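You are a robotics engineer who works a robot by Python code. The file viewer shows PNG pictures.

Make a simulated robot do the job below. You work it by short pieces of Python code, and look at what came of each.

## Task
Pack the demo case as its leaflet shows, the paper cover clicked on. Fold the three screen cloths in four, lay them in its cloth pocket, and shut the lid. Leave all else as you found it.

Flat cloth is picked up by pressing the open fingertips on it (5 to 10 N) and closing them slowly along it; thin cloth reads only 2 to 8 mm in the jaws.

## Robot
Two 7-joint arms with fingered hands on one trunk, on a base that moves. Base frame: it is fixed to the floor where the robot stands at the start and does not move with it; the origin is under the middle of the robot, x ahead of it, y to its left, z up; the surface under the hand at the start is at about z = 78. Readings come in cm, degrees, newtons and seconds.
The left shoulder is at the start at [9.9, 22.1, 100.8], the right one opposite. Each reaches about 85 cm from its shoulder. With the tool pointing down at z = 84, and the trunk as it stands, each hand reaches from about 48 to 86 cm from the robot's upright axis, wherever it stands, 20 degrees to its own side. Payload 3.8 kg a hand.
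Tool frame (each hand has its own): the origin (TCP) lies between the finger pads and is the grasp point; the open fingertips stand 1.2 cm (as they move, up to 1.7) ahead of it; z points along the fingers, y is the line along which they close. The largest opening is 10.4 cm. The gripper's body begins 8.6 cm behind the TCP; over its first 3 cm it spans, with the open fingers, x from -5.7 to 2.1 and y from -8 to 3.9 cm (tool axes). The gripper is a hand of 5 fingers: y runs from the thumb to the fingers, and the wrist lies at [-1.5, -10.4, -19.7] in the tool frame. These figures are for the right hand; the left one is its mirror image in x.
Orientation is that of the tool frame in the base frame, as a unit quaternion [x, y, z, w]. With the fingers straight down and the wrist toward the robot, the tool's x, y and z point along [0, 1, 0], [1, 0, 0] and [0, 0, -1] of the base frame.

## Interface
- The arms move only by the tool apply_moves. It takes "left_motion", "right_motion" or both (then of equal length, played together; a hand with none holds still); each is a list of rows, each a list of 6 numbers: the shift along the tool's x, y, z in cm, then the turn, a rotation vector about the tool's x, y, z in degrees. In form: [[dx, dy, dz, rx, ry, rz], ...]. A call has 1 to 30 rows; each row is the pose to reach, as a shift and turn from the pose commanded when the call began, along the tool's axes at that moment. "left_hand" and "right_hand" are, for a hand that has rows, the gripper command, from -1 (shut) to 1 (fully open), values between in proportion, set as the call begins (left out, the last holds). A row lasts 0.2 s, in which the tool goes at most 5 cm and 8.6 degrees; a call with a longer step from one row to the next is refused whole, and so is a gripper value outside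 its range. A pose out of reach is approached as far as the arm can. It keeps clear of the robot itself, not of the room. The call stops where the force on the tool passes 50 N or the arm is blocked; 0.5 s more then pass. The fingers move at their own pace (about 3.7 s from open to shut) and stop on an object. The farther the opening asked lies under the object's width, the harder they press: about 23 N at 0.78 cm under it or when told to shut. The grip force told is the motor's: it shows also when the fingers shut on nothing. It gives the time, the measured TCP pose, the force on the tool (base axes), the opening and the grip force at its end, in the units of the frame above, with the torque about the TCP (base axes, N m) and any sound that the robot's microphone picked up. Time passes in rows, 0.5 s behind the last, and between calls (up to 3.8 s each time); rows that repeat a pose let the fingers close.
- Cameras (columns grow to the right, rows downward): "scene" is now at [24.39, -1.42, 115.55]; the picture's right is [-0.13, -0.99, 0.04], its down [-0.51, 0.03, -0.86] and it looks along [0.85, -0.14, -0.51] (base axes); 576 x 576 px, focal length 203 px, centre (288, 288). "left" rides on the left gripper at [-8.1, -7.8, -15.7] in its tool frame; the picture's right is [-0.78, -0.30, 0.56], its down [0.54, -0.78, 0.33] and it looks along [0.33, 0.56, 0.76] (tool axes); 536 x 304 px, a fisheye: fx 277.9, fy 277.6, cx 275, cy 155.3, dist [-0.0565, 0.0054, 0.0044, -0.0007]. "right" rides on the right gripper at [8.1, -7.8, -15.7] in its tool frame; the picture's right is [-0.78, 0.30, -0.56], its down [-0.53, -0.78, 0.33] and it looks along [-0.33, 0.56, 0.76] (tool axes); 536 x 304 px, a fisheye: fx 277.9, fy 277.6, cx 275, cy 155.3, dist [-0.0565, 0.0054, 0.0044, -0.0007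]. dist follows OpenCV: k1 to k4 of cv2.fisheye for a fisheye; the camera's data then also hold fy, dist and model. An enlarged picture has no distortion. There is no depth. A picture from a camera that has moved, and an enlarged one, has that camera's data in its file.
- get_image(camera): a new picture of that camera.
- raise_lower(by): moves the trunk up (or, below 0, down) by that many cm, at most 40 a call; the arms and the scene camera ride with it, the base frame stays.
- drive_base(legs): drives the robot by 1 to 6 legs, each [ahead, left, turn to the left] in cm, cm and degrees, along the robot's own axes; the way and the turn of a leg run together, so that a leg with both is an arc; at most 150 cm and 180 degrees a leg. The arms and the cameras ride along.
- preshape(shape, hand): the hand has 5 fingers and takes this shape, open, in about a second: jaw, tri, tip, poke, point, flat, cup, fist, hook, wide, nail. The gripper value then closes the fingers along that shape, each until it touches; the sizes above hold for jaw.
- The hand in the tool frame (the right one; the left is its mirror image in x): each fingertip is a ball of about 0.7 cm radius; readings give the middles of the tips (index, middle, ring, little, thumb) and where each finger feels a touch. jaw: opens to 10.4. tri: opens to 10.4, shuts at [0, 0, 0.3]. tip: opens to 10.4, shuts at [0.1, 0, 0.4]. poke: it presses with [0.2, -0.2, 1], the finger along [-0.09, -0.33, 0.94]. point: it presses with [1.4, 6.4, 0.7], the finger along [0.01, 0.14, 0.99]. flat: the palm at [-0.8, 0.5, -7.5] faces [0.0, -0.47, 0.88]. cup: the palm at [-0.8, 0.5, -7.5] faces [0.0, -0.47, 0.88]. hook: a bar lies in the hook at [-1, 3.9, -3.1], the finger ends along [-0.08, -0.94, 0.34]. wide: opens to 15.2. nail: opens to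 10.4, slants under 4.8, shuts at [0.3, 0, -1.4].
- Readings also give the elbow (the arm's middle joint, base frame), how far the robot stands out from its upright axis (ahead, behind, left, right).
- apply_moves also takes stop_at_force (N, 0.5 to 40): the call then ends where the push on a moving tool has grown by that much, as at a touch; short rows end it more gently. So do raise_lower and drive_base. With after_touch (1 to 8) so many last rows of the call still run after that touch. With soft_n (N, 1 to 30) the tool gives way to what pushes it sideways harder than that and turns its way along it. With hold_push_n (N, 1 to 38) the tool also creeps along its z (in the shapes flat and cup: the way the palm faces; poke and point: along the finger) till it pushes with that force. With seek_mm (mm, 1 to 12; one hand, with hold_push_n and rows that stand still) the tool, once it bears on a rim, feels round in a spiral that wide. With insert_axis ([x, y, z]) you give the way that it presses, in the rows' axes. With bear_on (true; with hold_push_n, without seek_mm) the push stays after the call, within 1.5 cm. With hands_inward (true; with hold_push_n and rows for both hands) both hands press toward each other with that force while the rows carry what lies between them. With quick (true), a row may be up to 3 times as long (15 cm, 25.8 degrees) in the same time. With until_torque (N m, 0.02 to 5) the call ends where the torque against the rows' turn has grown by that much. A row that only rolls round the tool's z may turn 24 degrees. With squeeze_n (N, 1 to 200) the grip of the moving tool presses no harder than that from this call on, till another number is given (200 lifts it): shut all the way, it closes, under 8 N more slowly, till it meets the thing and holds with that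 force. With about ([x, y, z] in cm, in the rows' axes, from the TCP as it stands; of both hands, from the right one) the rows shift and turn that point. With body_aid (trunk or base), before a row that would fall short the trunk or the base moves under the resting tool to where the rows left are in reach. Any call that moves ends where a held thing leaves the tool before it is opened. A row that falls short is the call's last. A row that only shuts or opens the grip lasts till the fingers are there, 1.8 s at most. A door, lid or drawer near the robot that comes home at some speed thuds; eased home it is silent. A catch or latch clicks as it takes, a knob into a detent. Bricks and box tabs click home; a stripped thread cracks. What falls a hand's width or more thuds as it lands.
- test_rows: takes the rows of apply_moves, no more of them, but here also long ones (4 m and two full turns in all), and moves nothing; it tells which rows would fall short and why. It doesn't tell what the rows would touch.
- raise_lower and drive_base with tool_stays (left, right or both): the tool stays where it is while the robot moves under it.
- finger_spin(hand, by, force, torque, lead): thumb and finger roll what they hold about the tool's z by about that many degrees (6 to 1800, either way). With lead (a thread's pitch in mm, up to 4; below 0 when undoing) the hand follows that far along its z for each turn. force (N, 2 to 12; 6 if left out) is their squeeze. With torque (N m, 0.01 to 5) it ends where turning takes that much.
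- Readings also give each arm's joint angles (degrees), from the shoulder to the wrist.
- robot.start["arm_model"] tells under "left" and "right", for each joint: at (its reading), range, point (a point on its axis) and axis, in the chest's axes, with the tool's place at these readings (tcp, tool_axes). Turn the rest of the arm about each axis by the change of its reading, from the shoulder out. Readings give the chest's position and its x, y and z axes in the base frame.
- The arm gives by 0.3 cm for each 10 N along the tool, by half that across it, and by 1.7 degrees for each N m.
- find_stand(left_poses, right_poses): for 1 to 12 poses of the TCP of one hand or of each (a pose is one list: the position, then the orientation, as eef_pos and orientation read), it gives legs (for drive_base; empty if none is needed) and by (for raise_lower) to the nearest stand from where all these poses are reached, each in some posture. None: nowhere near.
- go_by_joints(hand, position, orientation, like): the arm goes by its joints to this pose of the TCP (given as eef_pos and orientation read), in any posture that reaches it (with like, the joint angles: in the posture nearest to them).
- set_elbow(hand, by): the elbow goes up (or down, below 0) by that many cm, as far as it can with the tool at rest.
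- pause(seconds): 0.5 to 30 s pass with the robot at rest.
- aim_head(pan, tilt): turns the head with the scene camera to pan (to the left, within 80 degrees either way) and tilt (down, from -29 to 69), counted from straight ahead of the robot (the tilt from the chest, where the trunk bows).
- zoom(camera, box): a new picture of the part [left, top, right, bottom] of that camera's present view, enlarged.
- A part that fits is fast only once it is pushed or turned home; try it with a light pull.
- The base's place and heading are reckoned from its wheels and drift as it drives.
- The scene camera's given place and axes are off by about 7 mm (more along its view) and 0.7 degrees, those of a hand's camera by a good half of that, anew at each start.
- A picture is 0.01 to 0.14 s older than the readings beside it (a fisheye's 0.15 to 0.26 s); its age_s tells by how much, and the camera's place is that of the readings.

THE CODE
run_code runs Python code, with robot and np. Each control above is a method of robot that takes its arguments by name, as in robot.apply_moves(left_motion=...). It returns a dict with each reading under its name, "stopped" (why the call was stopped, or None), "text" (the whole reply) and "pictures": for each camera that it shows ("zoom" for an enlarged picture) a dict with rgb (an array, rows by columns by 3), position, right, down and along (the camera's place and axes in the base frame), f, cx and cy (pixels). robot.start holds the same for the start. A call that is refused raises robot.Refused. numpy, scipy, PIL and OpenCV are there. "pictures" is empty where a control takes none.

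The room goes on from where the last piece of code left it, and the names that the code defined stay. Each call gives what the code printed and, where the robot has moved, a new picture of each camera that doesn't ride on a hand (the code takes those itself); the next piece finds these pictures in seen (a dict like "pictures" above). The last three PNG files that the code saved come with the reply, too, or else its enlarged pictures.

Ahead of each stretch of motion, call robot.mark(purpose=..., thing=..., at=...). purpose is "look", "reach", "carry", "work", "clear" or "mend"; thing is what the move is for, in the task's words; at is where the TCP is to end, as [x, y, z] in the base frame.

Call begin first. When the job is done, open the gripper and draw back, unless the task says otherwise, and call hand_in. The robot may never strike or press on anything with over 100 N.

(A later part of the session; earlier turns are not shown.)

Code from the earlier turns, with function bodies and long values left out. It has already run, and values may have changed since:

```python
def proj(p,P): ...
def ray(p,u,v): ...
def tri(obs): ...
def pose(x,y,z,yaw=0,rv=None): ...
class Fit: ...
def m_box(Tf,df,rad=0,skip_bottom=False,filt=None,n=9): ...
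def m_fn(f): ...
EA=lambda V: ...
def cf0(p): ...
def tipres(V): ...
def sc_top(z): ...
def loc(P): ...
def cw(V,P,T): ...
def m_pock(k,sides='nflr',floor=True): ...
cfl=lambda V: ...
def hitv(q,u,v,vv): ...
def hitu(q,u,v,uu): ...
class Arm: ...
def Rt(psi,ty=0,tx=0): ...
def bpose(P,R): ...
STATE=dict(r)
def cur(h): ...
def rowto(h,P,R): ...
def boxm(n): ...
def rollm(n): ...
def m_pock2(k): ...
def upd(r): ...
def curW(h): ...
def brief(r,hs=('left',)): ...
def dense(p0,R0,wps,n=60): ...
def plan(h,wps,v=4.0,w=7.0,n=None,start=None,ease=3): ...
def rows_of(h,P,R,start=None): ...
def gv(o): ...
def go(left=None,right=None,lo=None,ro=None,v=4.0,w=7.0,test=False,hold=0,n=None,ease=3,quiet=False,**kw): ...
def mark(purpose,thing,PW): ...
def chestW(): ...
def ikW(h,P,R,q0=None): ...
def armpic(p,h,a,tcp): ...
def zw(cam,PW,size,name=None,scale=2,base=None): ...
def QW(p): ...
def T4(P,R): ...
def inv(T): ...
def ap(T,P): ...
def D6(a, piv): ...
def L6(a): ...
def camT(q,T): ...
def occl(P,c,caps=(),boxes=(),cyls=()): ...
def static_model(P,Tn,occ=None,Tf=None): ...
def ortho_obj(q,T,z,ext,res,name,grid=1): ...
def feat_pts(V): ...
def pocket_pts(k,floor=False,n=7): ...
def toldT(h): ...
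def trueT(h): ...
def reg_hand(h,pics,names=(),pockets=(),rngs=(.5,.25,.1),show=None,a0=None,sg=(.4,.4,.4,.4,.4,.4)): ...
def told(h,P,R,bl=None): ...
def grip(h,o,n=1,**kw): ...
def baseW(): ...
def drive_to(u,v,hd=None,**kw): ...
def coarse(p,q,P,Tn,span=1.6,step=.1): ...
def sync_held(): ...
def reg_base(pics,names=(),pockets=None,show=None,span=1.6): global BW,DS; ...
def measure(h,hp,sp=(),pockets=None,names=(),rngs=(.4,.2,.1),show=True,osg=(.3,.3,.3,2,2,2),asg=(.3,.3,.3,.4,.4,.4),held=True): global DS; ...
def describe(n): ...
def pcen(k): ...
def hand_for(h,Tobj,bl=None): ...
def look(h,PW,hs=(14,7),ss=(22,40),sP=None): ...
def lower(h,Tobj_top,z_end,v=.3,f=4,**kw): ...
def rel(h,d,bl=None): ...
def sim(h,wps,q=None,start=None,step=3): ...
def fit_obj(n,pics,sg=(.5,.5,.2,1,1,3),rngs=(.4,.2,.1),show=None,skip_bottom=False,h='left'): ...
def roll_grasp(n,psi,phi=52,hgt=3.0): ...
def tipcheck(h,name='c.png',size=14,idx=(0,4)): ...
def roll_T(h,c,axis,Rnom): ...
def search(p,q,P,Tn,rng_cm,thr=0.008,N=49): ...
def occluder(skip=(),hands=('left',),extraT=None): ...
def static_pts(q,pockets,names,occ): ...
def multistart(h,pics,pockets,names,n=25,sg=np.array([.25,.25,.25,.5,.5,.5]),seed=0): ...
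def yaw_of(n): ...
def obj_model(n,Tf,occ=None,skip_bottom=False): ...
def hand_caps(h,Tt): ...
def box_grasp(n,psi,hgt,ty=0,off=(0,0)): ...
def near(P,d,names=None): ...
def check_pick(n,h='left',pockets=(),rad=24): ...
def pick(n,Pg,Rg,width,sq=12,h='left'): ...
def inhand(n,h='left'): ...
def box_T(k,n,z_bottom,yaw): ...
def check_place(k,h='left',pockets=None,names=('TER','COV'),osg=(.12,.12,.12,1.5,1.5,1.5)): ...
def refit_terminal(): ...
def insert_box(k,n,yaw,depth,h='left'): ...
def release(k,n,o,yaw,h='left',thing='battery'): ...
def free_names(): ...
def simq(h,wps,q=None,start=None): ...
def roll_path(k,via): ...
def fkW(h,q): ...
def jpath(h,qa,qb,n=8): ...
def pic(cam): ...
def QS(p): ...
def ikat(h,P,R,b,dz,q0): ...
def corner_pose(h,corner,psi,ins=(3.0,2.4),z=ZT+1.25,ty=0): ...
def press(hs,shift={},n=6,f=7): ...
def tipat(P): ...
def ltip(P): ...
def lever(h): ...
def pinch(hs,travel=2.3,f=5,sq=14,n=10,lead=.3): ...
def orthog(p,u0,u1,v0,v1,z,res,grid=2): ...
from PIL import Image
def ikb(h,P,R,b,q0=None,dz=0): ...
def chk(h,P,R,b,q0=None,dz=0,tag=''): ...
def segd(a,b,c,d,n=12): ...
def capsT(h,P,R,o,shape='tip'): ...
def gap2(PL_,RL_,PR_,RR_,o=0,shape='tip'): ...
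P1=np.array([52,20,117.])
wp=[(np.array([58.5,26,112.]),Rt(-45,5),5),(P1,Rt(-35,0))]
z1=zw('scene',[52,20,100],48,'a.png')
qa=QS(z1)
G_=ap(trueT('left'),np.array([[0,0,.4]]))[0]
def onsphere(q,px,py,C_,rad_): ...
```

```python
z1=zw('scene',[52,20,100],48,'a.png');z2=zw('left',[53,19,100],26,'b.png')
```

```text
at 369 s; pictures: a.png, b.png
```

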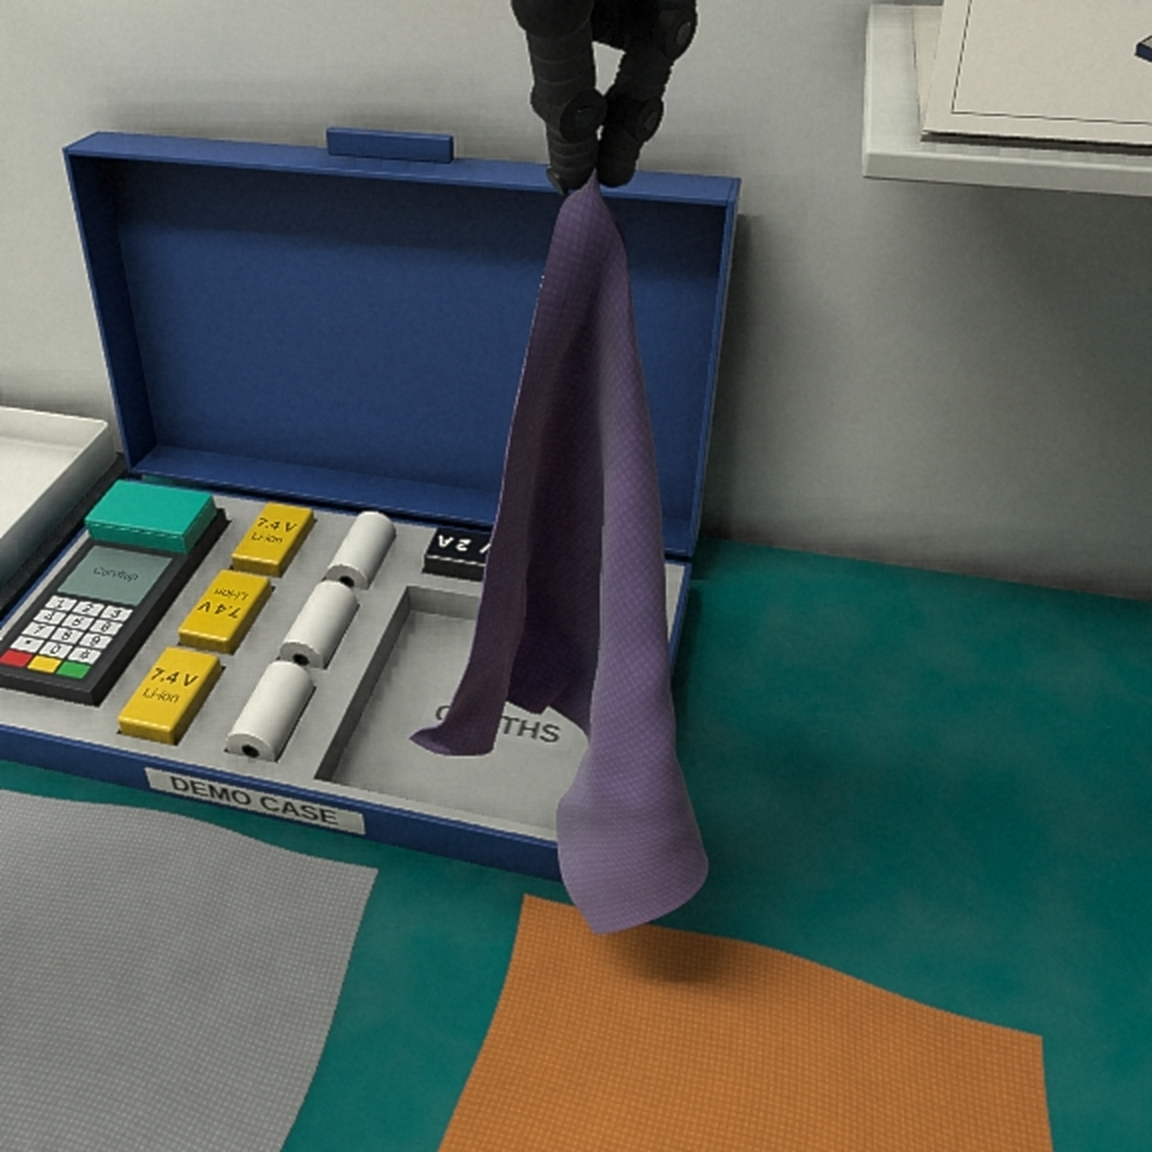

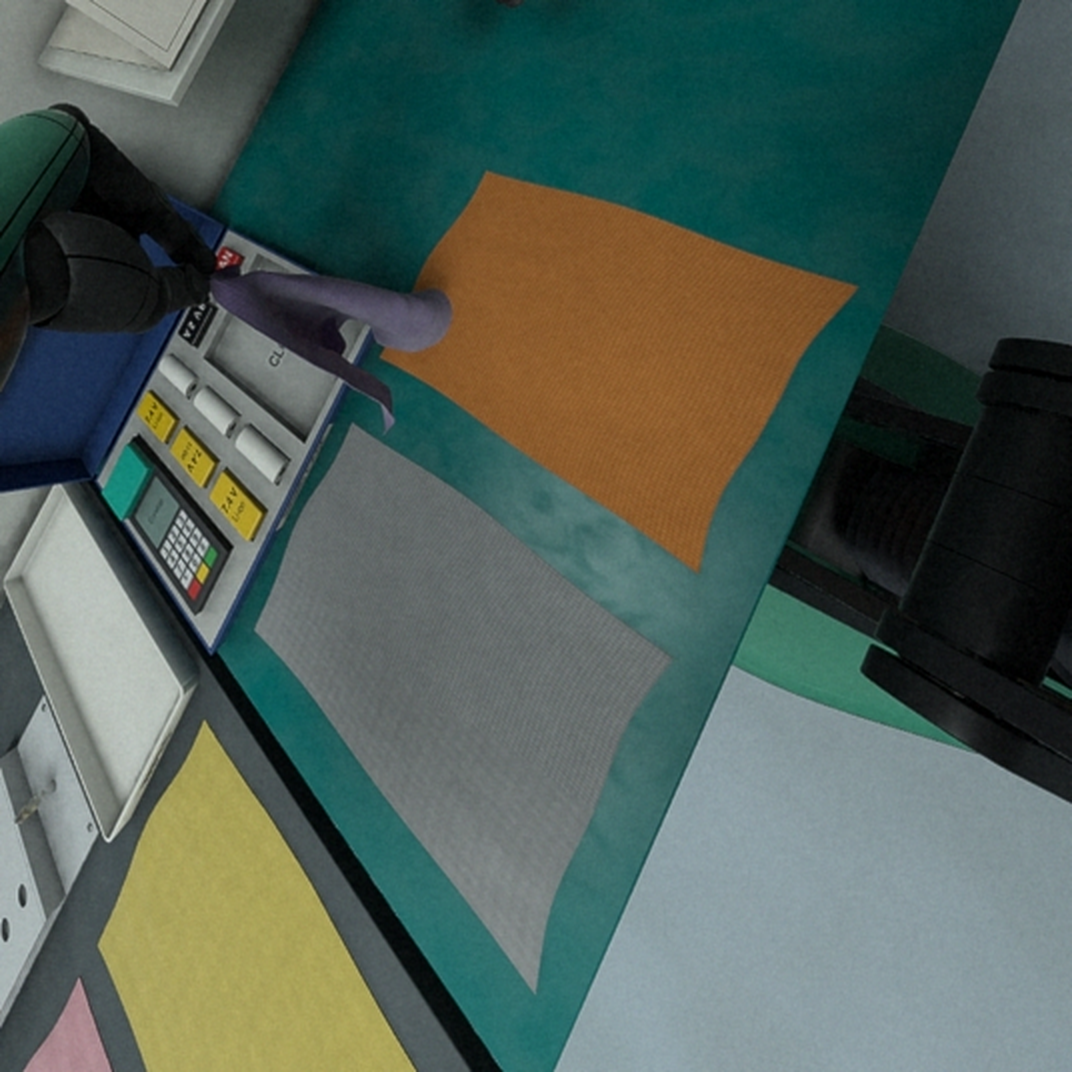

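```python
b=(-5,0,0)
print('right short end: right hand far, left hand near')
for vv in (-12,0,10):
    for al,ty in [(45,10),(30,15),(20,20)]:
        chk('left',[40,vv,79.3],Rt(90-al,-ty),b,tag=f'v{vv} a{al}')
        chk('right',[48,vv,79.3],Rt(90+al,ty),b,tag=f'v{vv} a{al}')
```

```text
right short end: right hand far, left hand near
v-12 a45 l [ 40.  -12.   79.3] [  57.   -6.  -83.   78.   13. -105.  124.] err 0.00 m 10 elb [22. 16. 99.] wr [ 29. -16.  98.] d 52
v-12 a45 r [ 48.  -12.   79.3] [  77.   -0.  -71.   11.   93. -102. -122.] err 0.34 m 9 elb [ 27. -19. 108.] wr [ 58. -16.  99.] d 62
v-12 a30 l [ 40.  -12.   79.3] [  46.  -13.  -71.   73.   -4. -111.  128.] err 0.00 m 4 elb [18. 13. 96.] wr [ 29. -18.  98.] d 54
v-12 a30 r [ 48.  -12.   79.3] [  76.    1.  -66.   11.   93. -100. -108.] err 0.37 m 9 elb [ 27. -20. 108.] wr [ 58. -18.  98.] d 62
v-12 a20 l [ 40.  -12.   79.3] [  36.  -20.  -60.   69.  -25. -110.  130.] err 0.00 m 3 elb [14. 10. 95.] wr [ 29. -19.  97.] d 55
v-12 a20 r [ 48.  -12.   79.3] [  77.    0.  -63.    6.   93.  -99. -100.] err 0.72 m 4 elb [ 27. -20. 109.] wr [ 58. -19.  98.] d 62
v0 a45 l [40.   0.  79.3] [  53.   17.  -79.  101.   12. -106.  120.] err 0.00 m 9 elb [21. 28. 98.] wr [29. -4. 98.] d 44
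v0 a45 r [48.   0.  79.3] [  75.   -7.  -69.   19.   92.  -97. -108.] err 2.11 m 16 elb [ 26. -16. 108.] wr [56. -5. 99.] d 62
v0 a30 l [40.   0.  79.3] [  34.    6.  -61.   98.  -13. -112.  117.] err 0.00 m 3 elb [14. 23. 92.] wr [29. -6. 98.] d 45
v0 a30 r [48.   0.  79.3] [  78.  -12.  -66.    6.   93.  -94. -101.] err 1.85 m 4 elb [ 26. -13. 109.] wr [57. -6. 99.] d 62
v0 a20 l [40.   0.  79.3] [  16.  -10.  -43.   96.  -44. -104.  108.] err 0.00 m 11 elb [ 6. 15. 89.] wr [29. -7. 97.] d 46
v0 a20 r [48.   0.  79.3] [ 77. -12. -63.   3.  93. -93. -92.] err 2.05 m 1 elb [ 26. -13. 109.] wr [57. -8. 98.] d 62
v10 a45 l [40.  10.  79.3] [  47.   35.  -72.  114.   11. -101.  115.] err 0.00 m 14 elb [17. 37. 98.] wr [29.  6. 98.] d 39
v10 a45 r [48.  10.  79.3] [  78.  -22.  -69.    3.   92.  -90. -109.] err 4.75 m 1 elb [ 24.  -8. 110.] wr [ 54.   3. 100.] d 62
v10 a30 l [40.  10.  79.3] [  33.   25.  -58.  112.   -4. -109.  117.] err 0.00 m 6 elb [13. 32. 93.] wr [29.  4. 98.] d 40
v10 a30 r [48.  10.  79.3] [ 78. -21. -66.   3.  93. -87. -95.] err 4.29 m 1 elb [ 24.  -9. 110.] wr [54.  2. 99.] d 62
v10 a20 l [40.  10.  79.3] [  11.    4.  -37.  110.  -36. -102.  103.] err 0.00 m 13 elb [ 4. 23. 88.] wr [29.  3. 97.] d 40
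v10 a20 r [48.  10.  79.3] [ 73. -13. -65.  18.  93. -85. -79.] err 4.30 m 10 elb [ 25. -13. 107.] wr [54.  1. 99.] d 62
at 369 s; pictures: none, as the robot has not moved
```

```python
for (pl_,tl_,pr_,tr_) in [(30,-10,90,0),(30,0,90,0),(20,-5,85,0),(0,0,90,0),(40,-20,90,5),(30,-15,80,5)]:
    print(pl_,tl_,pr_,tr_,gap2([40.5,0,79.3],Rt(pl_,tl_),[48.5,0,79.3],Rt(pr_,tr_)))
for b in [(-2,0,0),(-2,10,0)]:
    chk('left',[40,0,79.3],Rt(30,-5),b);chk('right',[48.5,0,79.3],Rt(90,0),b)
wl=[(np.array([48,10,116.5]),Rt(-95,0))];wr=[(np.array([51,-12,95.]),Rt(0,80))]
sim('left',wl);sim('right',wr)
go(left=wl,right=wr,v=1.5,w=5,test=True);
```

```text
30 -10 90 0 (np.float64(-1.5), (17, 17))
30 0 90 0 (np.float64(-1.9), (17, 17))
20 -5 85 0 (np.float64(-1.1), (17, 17))
0 0 90 0 (np.float64(1.6), (2, 1))
40 -20 90 5 (np.float64(0.5), (17, 17))
30 -15 80 5 (np.float64(-0.7), (17, 17))
 l [40.   0.  79.3] [  59.   21.  -87.  109.   18. -102.  113.] err 0.00 m 13 elb [ 25.  30. 100.] wr [29. -2. 99.] d 41
 r [48.5  0.  79.3] [ 59.  24. -64.  77.  84. -64. -52.] err 0.00 m 47 elb [ 25. -32. 101.] wr [ 50. -10.  99.] d 52
 l [40.   0.  79.3] [  63.    2.  -91.   91.   22. -103.  118.] err 0.00 m 12 elb [ 27.  30. 101.] wr [29. -2. 99.] d 48
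 r [48.5  0.  79.3] [ 56.  37. -60.  81.  90. -67. -62.] err 0.00 m 48 elb [ 22. -27. 102.] wr [ 50. -10.  99.] d 51
   [ 51.1  17.7 116.9] [107.  44. -70. 102.  95. -78.  14.] err 0.01 elbow [ 29.  52. 122.] wrist [ 45.  27. 137.]
   [ 49.8  14.4 116.7] [104.  38. -67.  97. 103. -79.  -5.] err 0.01 elbow [ 31.  49. 121.] wrist [ 47.  25. 136.]
   [ 48.4  11.1 116.6] [101.  30. -65.  89. 110. -84. -23.] err 0.01 elbow [ 33.  46. 121.] wrist [ 50.  22. 136.]
   [ 48.   10.  116.5] [101.  27. -64.  86. 112. -86. -29.] err 0.01 elbow [ 34.  44. 121.] wrist [ 50.  20. 136.]
   [ 49.7 -15.7  92.5] [ 50.  85. -52. 119.  79. -45.  27.] err 0.0 elbow [ 12. -40. 115.] wrist [ 41. -24. 111.]
   [ 50.1 -14.6  93.3] [ 40.  86. -46. 113. 107. -33.  12.] err 0.01 elbow [ 11. -40. 115.] wrist [ 41. -28. 108.]
   [ 50.5 -13.5  94. ] [  2.  59.   3. 107. 106. -50.  10.] err 0.0 elbow [  9. -36. 102.] wrist [ 41. -31. 104.]
   [ 50.9 -12.4  94.8] [  5.  31.  15. 101.  99. -66.  13.] err 0.0 elbow [  9. -26.  92.] wrist [ 41. -32.  99.]
   [ 51. -12.  95.] [  5.  25.  18. 100. 100. -68.  14.] err 0.0 elbow [  9. -24.  91.] wrist [ 41. -32.  97.]
19 rows: every row is in reach
left
at 369 s; pictures: scene
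```

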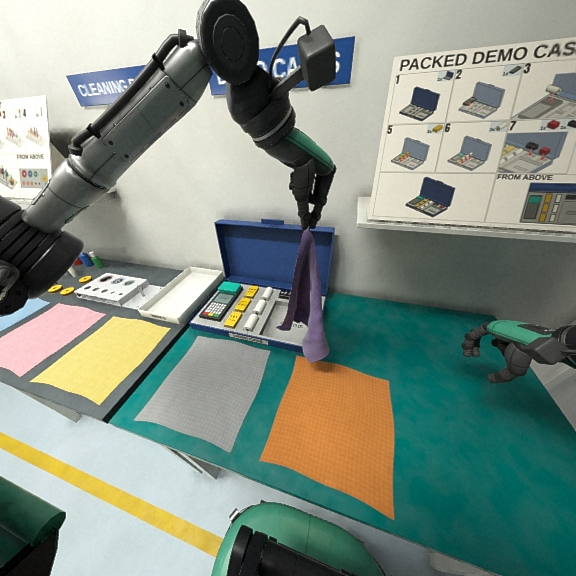

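```python
mark('mend','purple screen cloth',[51,-12,95])
r=upd(robot.preshape(shape='tip',hand='right'))
r=go(left=wl,right=wr,v=1.5,w=5,ro=5,ease=5)
```

```text
t 374.5 stopped: None []
  left W [ 47.99   9.95 116.44] F [-0.3, 0.3, -0.4] T [-0.06, -0.05, 0.04] open 0.0 grip 6.3 elbow [ 34.56  42.94 118.39] q [95.3, 23.6, -56.0, 86.4, 105.9, -91.2, -27.7]
  right W [ 50.99 -11.99  94.99] F [-0.2, 0.2, 0.3] T [-0.01, -0.03, -0.05] open 4.96 grip 0.1 elbow [  9.56 -37.79 106.11] q [5.7, 69.4, -18.3, 99.6, 161.6, -36.6, -19.1]
at 375 s; pictures: scene
```

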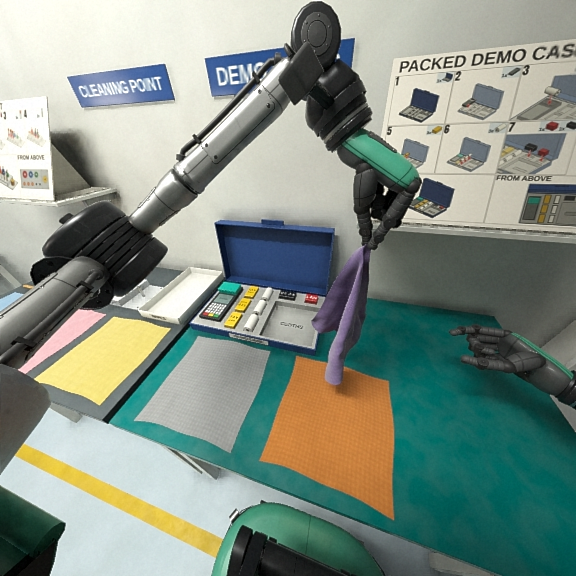

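```python
z1=zw('scene',[49,6,100],44,'a.png');z2=zw('right',[49,8,98],36,'b.png');Image.fromarray(pic('left')['rgb']).resize((1072,608),Image.LANCZOS).save('c.png')
```

```text
at 375 s; pictures: a.png, b.png, c.png
```

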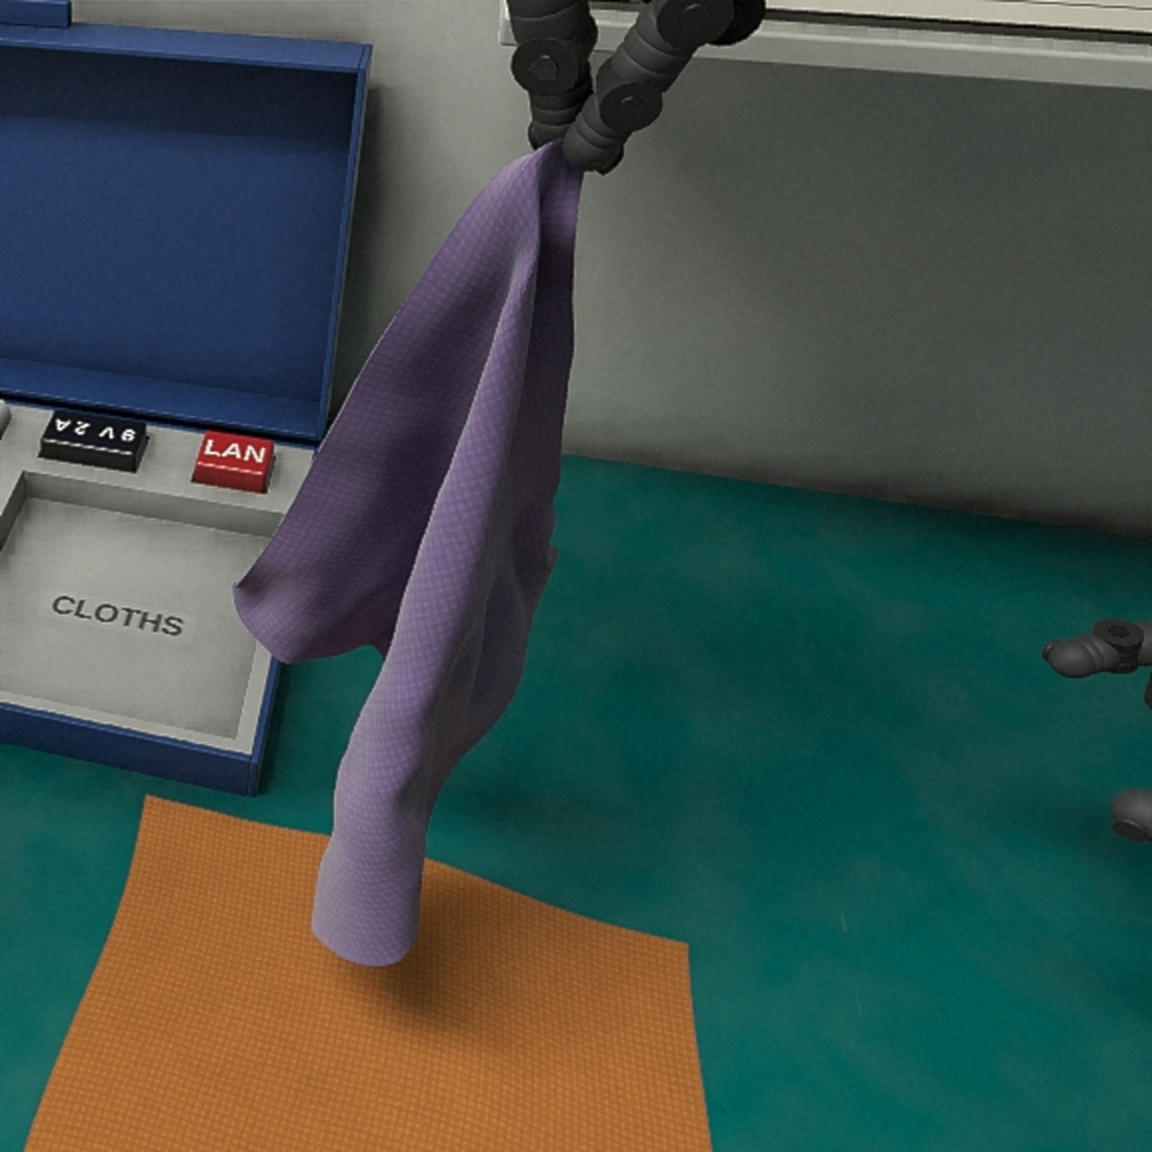

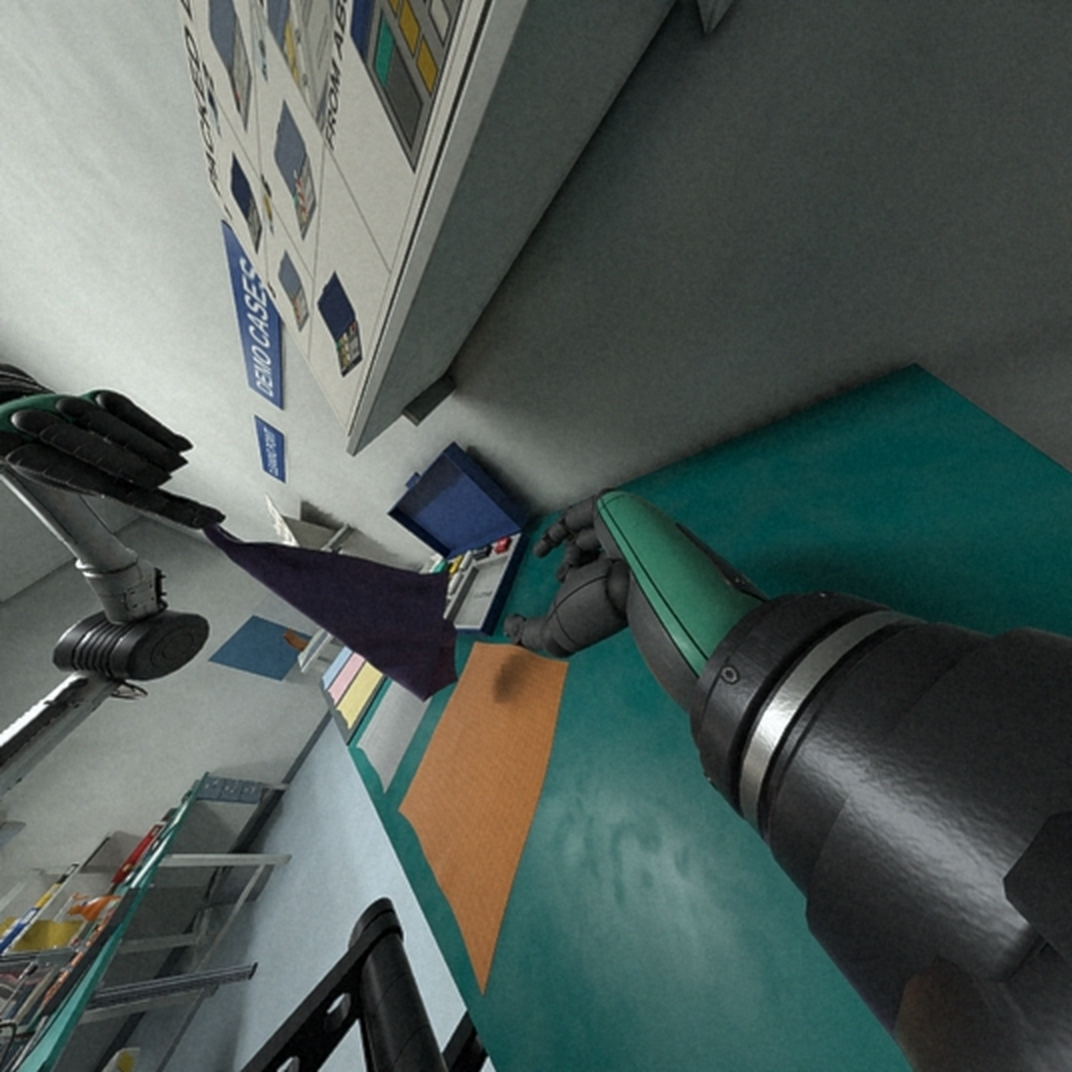

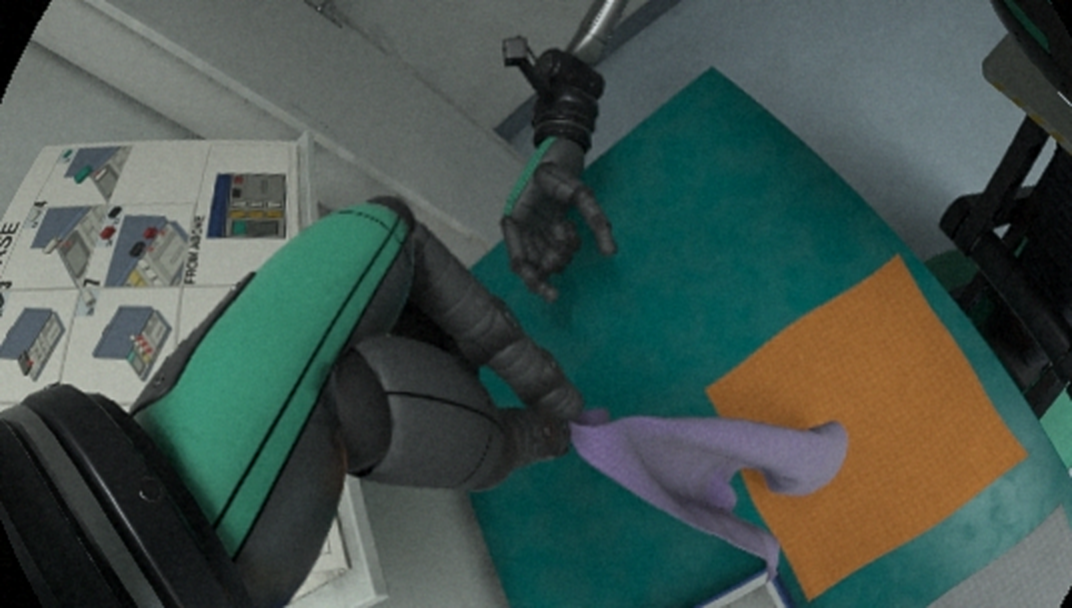

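```python
X,e=tri([(QS(z1),558/2,548/2),(QS(z2),448/2,572/2)]);print(X,e)
z3=zw('scene',X,16,'a.png');z4=zw('right',X,10,'b.png');z5=zw('scene',[49,6,100],44,'c.png')
```

```text
[54.84  6.37 95.57] [0.2502551783960557, 0.2502551783960795]
at 375 s; pictures: a.png, b.png, c.png
```

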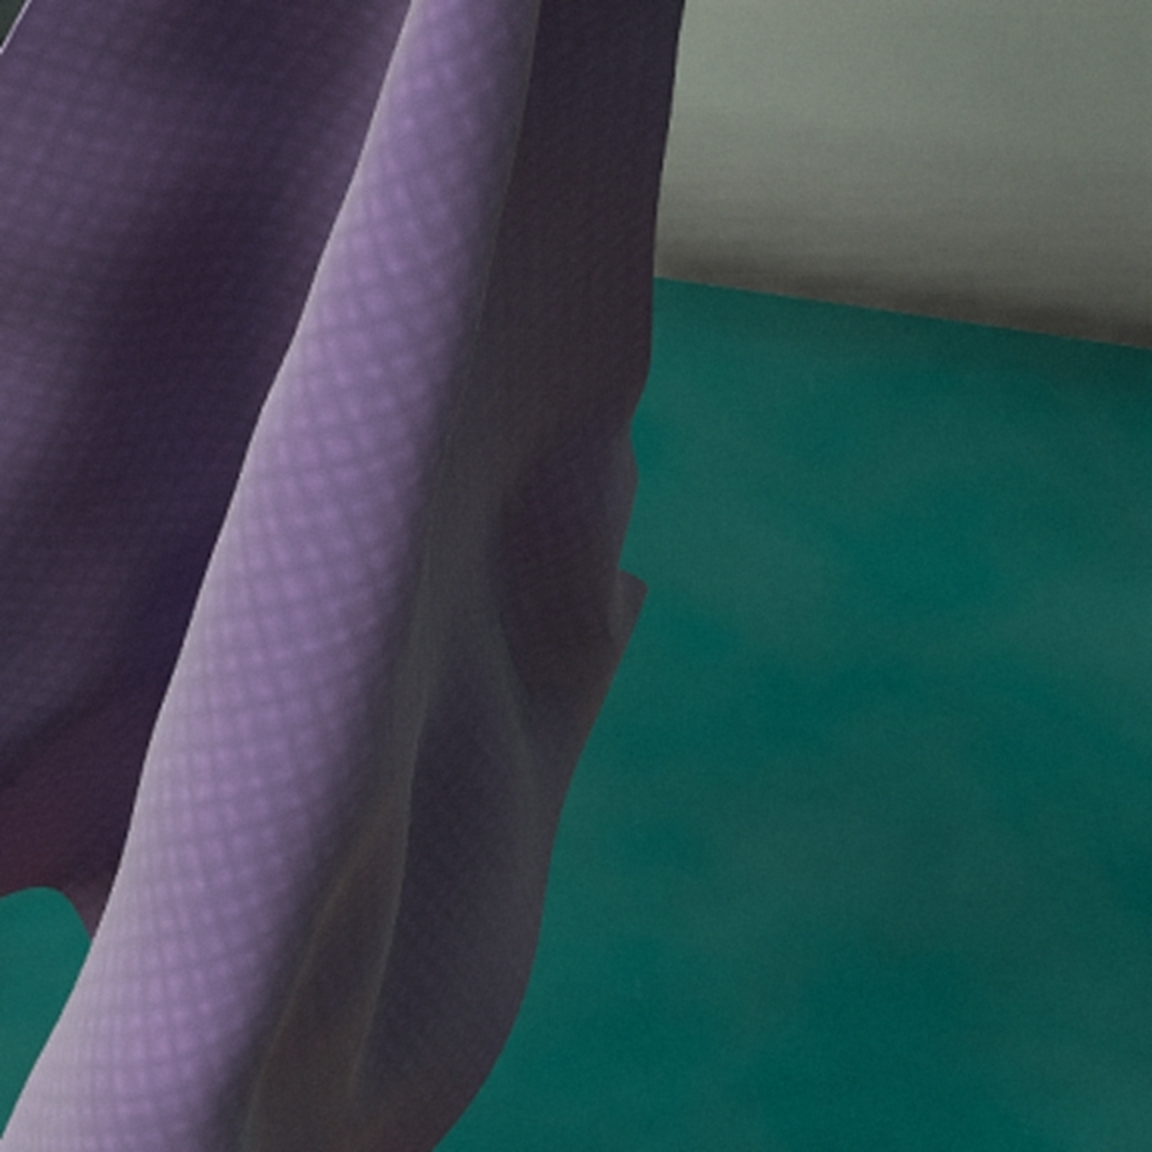

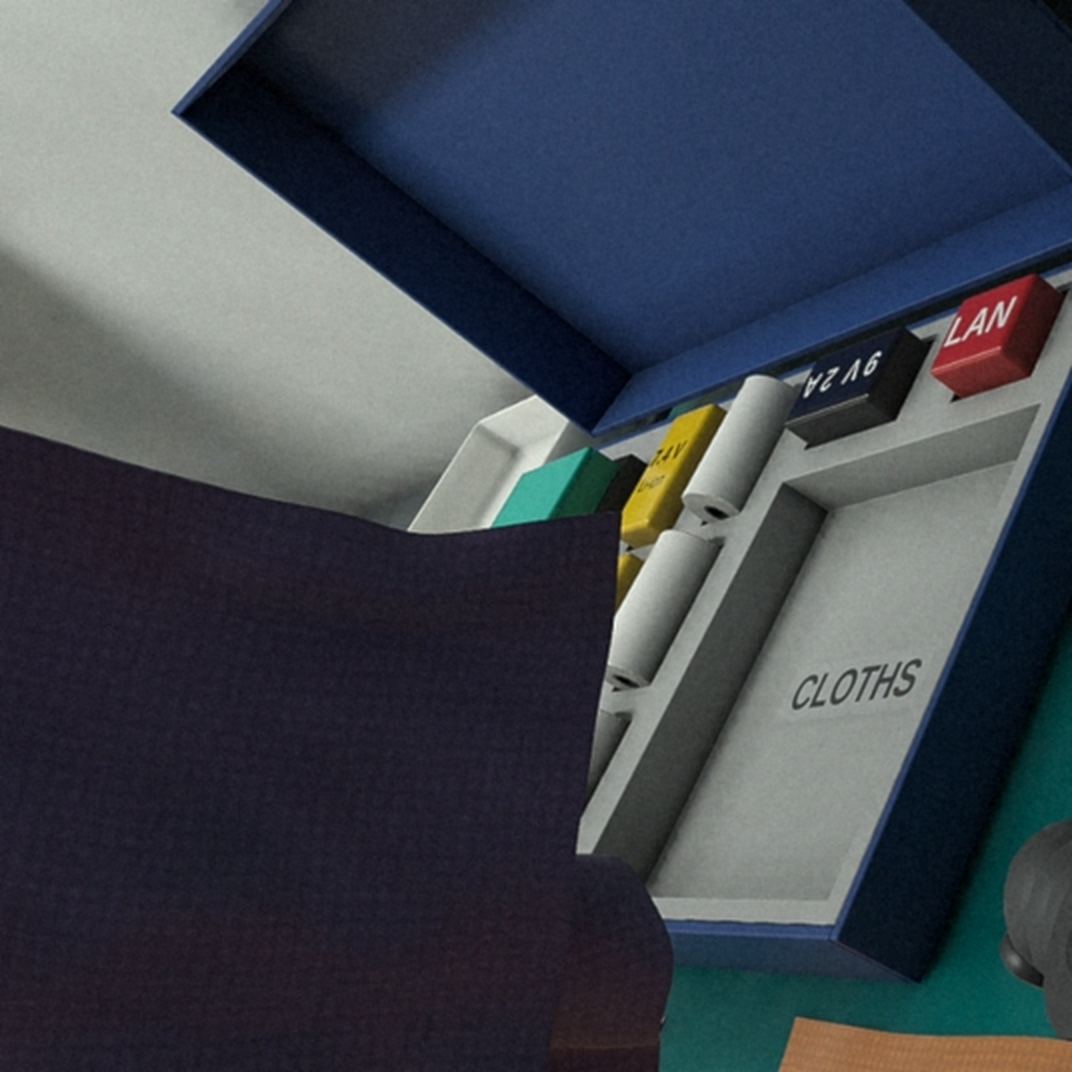

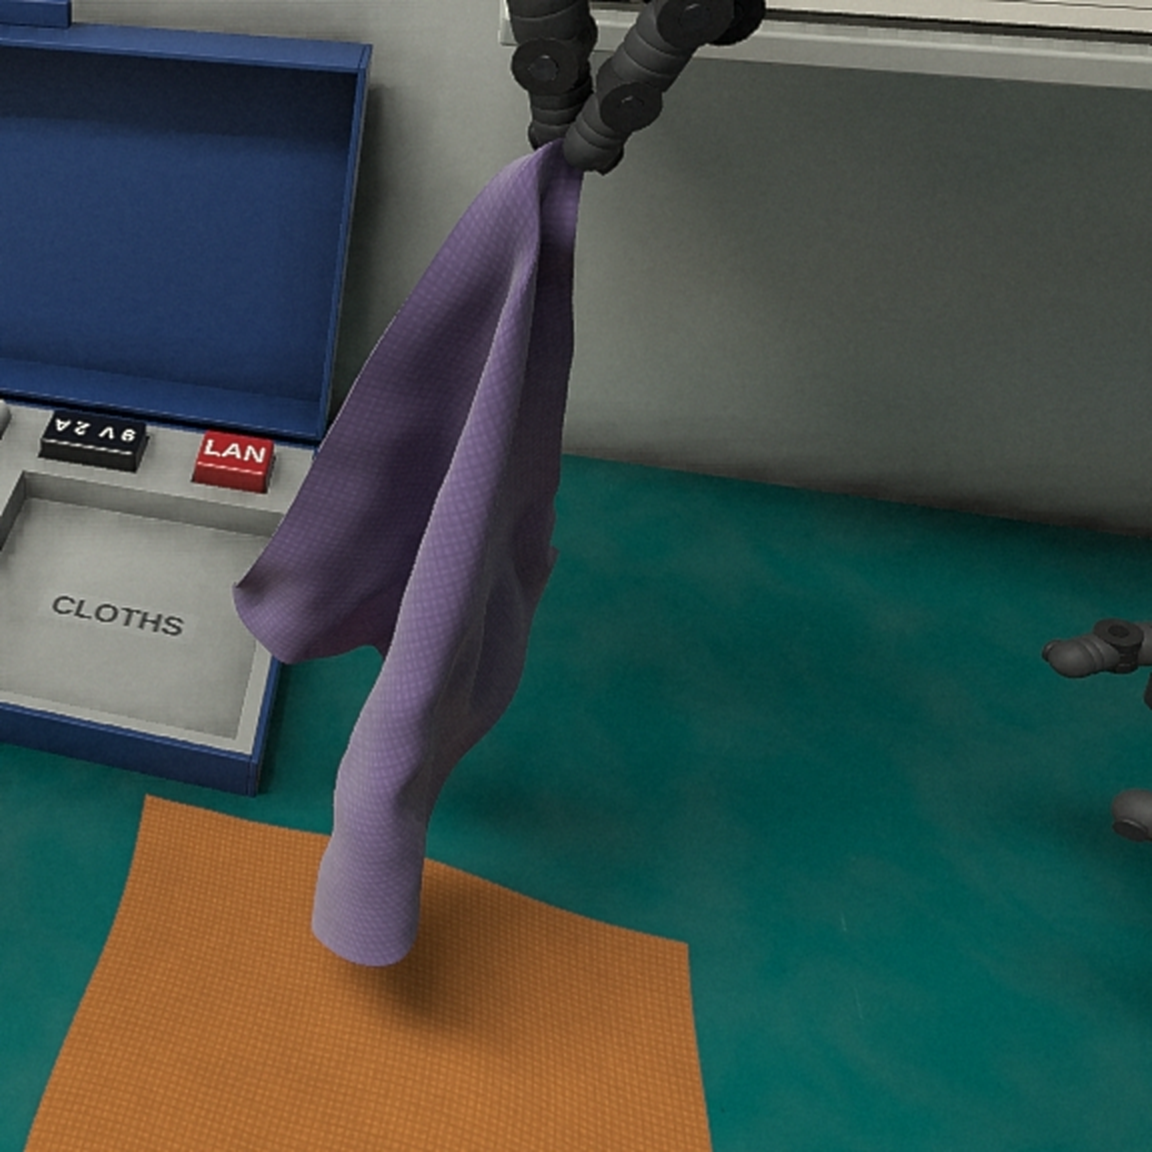

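```python
qa,qb=QS(z3),QS(z4)
Xc,e=tri([(qa,647/2,587/2),(qb,619/2,511/2)]);print('corner',Xc,e,np.linalg.norm(Xc-ap(trueT('left'),np.array([[0,0,.4]]))[0]))
def epi(qa,ptsa,qb,pb):
    best=None
    A_=np.array(ptsa,float)
    for i in range(len(A_)-1):
        for s in np.linspace(0,1,21):
            a_=A_[i]*(1-s)+A_[i+1]*s;X,e=tri([(qa,a_[0]/2,a_[1]/2),(qb,pb[0]/2,pb[1]/2)])
            n_=np.cross(ray(qa,a_[0]/2,a_[1]/2),ray(qb,pb[0]/2,pb[1]/2));sg=(qb['position']-qa['position'])@n_/np.linalg.norm(n_)
            if best is None or abs(sg-epi.off)<best[0]: best=(abs(sg-epi.off),X,a_)
    return best
n_=np.cross(ray(qa,647/2,587/2),ray(qb,619/2,511/2));epi.off=(qb['position']-qa['position'])@n_/np.linalg.norm(n_);print(epi.off)
upper=[(647,587),(620,570),(637,470),(630,425),(650,360),(655,280),(684,0)]
lower_=[(647,587),(610,680),(565,800),(548,870),(535,960),(510,1040),(435,1150)]
for pb in [(520,525),(415,533),(250,495),(10,430)]: print('upper',epi(qa,upper,qb,pb))
for pb in [(612,620),(595,730),(578,850)]: print('lower',epi(qa,lower_,qb,pb))
```

```text
corner [55.04  6.28 95.46] [0.0912770824977438, 0.0912770824977614] 22.318938088334658
-0.1825541649955016
upper (np.float64(0.0004048444203360868), array([54.03,  6.87, 96.79]), array([621.7, 560. ]))
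upper (np.float64(0.020933127988193356), array([53.01,  7.11, 98.28]), array([627.65, 525.  ]))
upper (np.float64(0.005319733855433606), array([ 52.27,   7.53, 100.89]), array([638., 399.]))
upper (np.float64(0.014344090084549399), array([ 51.43,   7.99, 104.43]), array([663.7, 196. ]))
lower (np.float64(0.02614584702417727), array([53.37,  6.78, 94.37]), array([589.75, 734.  ]))
lower (np.float64(0.02060208132354263), array([51.54,  7.15, 93.48]), array([545.4, 888. ]))
lower (np.float64(0.02523008852019143), array([49.62,  7.47, 92.56]), array([ 502.5, 1051. ]))
at 375 s; pictures: none, as the robot has not moved
```

```python
Rg=Rt(48,60);Tg=np.array([52.95,6.92,95.9]);Pg=Tg-.35*Rg[:,2]
wr=[told('right',Pg-4.5*Rg[:,2],Rg)]
sim('right',wr);go(right=wr,test=True)
mark('mend','purple screen cloth',Pg)
r=go(right=wr,v=3,hold=2)
z3=zw('scene',Tg,20,'a.png');z4=zw('right',Tg,12,'b.png')
```

```text
[52.2 -8.  95.7] [ 16.  32.   5.  93. 104. -70.   9.] err 0.0 elbow [ 14. -26.  93.] wrist [ 46. -29.  99.]
   [54.1 -1.9 96.9] [ 37.  32. -14.  80. 105. -79.   3.] err 0.01 elbow [ 22. -26.  97.] wrist [ 54. -24. 103.]
   [55.8  3.4 97.9] [ 57.  27. -34.  63. 109. -86.  -6.] err 0.01 elbow [ 29. -22. 102.] wrist [ 61. -17. 106.]
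   [56.   4.1 98. ] [ 60.  26. -36.  60. 109. -87.  -7.] err 0.01 elbow [ 30. -22. 103.] wrist [ 62. -16. 107.]
10 rows: every row is in reach
right 
t 377.0 stopped: None [('left_mean force', [-0.19, 0.25, -0.41]), ('right_mean force', [-0.2, 0.27, 0.46])]
  right W [55.97  4.11 98.02] F [-0.3, 0.0, 0.6] T [-0.05, -0.08, -0.07] open 4.96 grip 0.1 elbow [ 30.25 -23.6  105.  ] q [64.6, 30.4, -47.8, 60.9, 119.5, -82.0, -8.7]
at 377 s; pictures: scene, a.png, b.png
```

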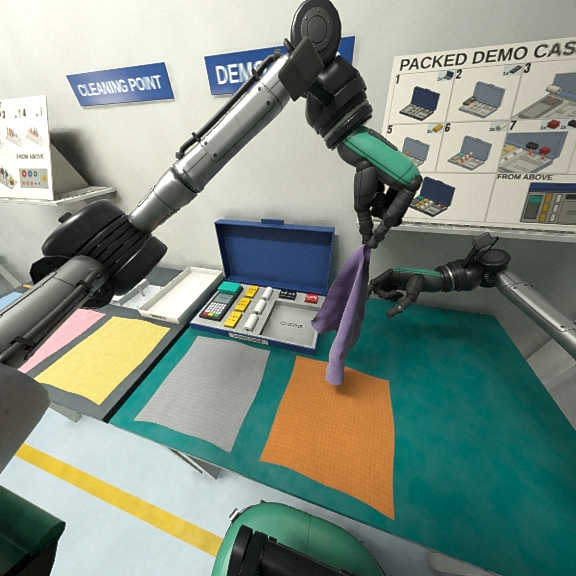

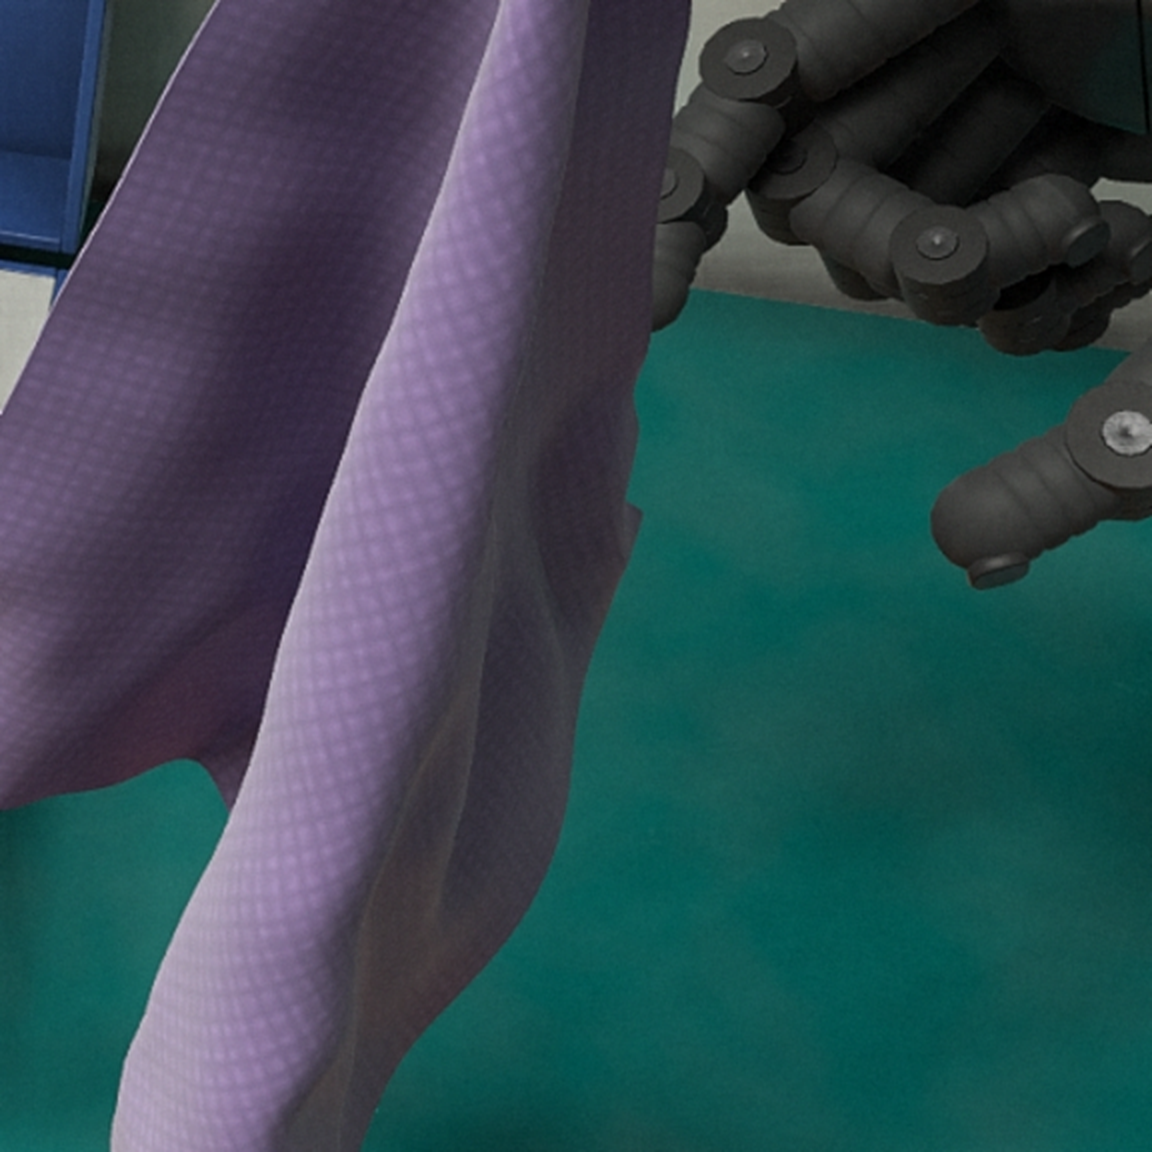

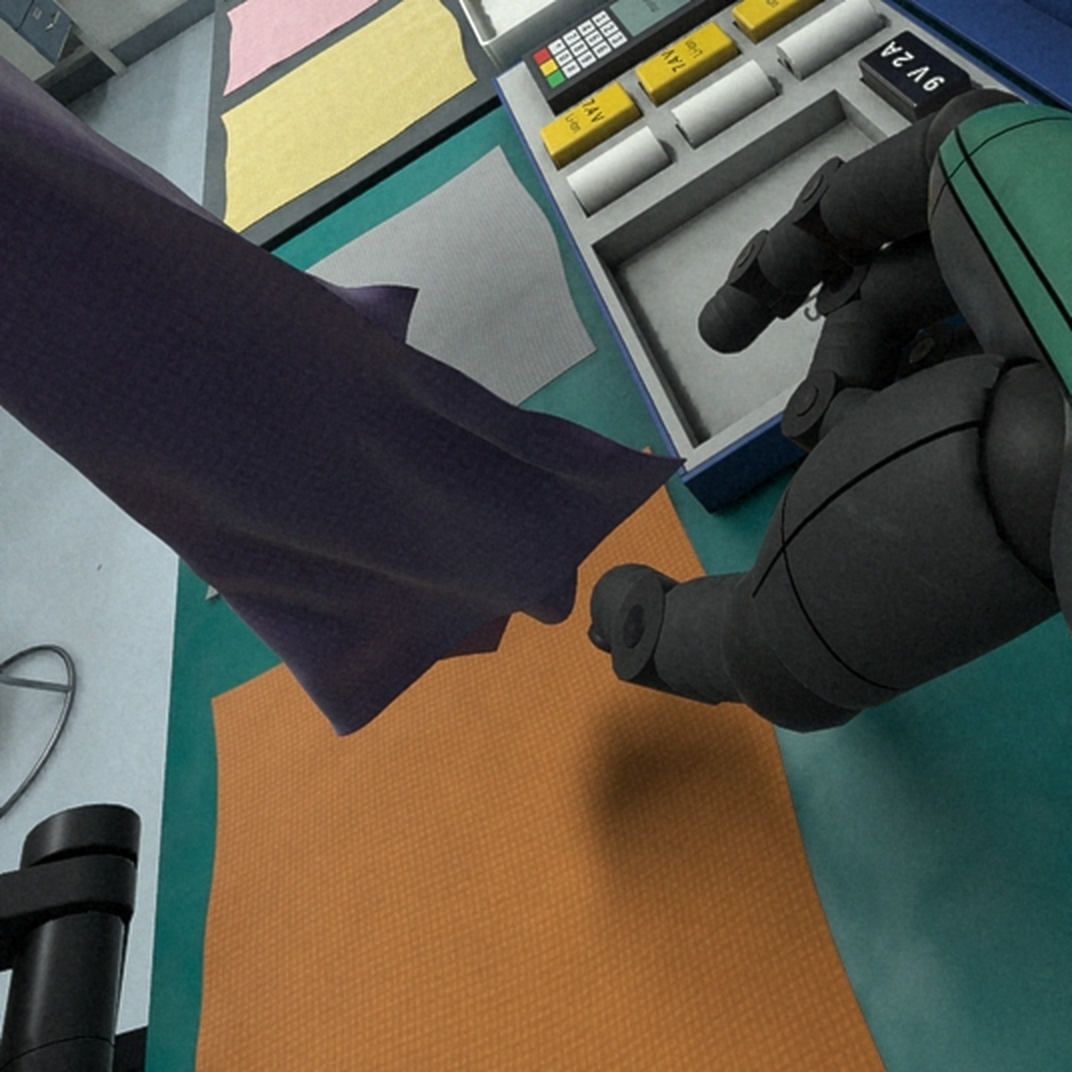

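```python
qa,qb=QS(z3),QS(z4)
X2,e=tri([(qa,641/2,512/2),(qb,686/2,459/2)]);print(X2,e,Xc)
tp=ap(trueT('right'),np.array(STATE['right_fingertips']))[[0,4]];print(proj(qa,tp)*2,proj(qb,tp)*2)
if np.linalg.norm(X2-Xc)<.9:
    Pg2=Pg+(X2-Xc)
    r=go(right=[told('right',Pg2,Rg)],v=2,ro=3.6)
    z3=zw('scene',Tg,20,'a.png');z4=zw('right',Tg,10,'b.png')
```

```text
[55.37  6.44 95.33] [0.1352151306831444, 0.13521513068314991] [55.04  6.28 95.46]
[[ 659.43  291.27]
 [1009.14  517.46]] [[727.17 322.85]
 [630.12 602.58]]
t 378.6 stopped: None []
  right W [53.41  6.88 95.69] F [-0.1, 0.1, 0.4] T [-0.02, -0.06, -0.04] open 3.52 grip 0.1 elbow [ 28.9  -24.35 103.3 ] q [60.0, 32.1, -49.7, 69.3, 119.3, -75.9, -7.7]
at 379 s; pictures: scene, a.png, b.png
```

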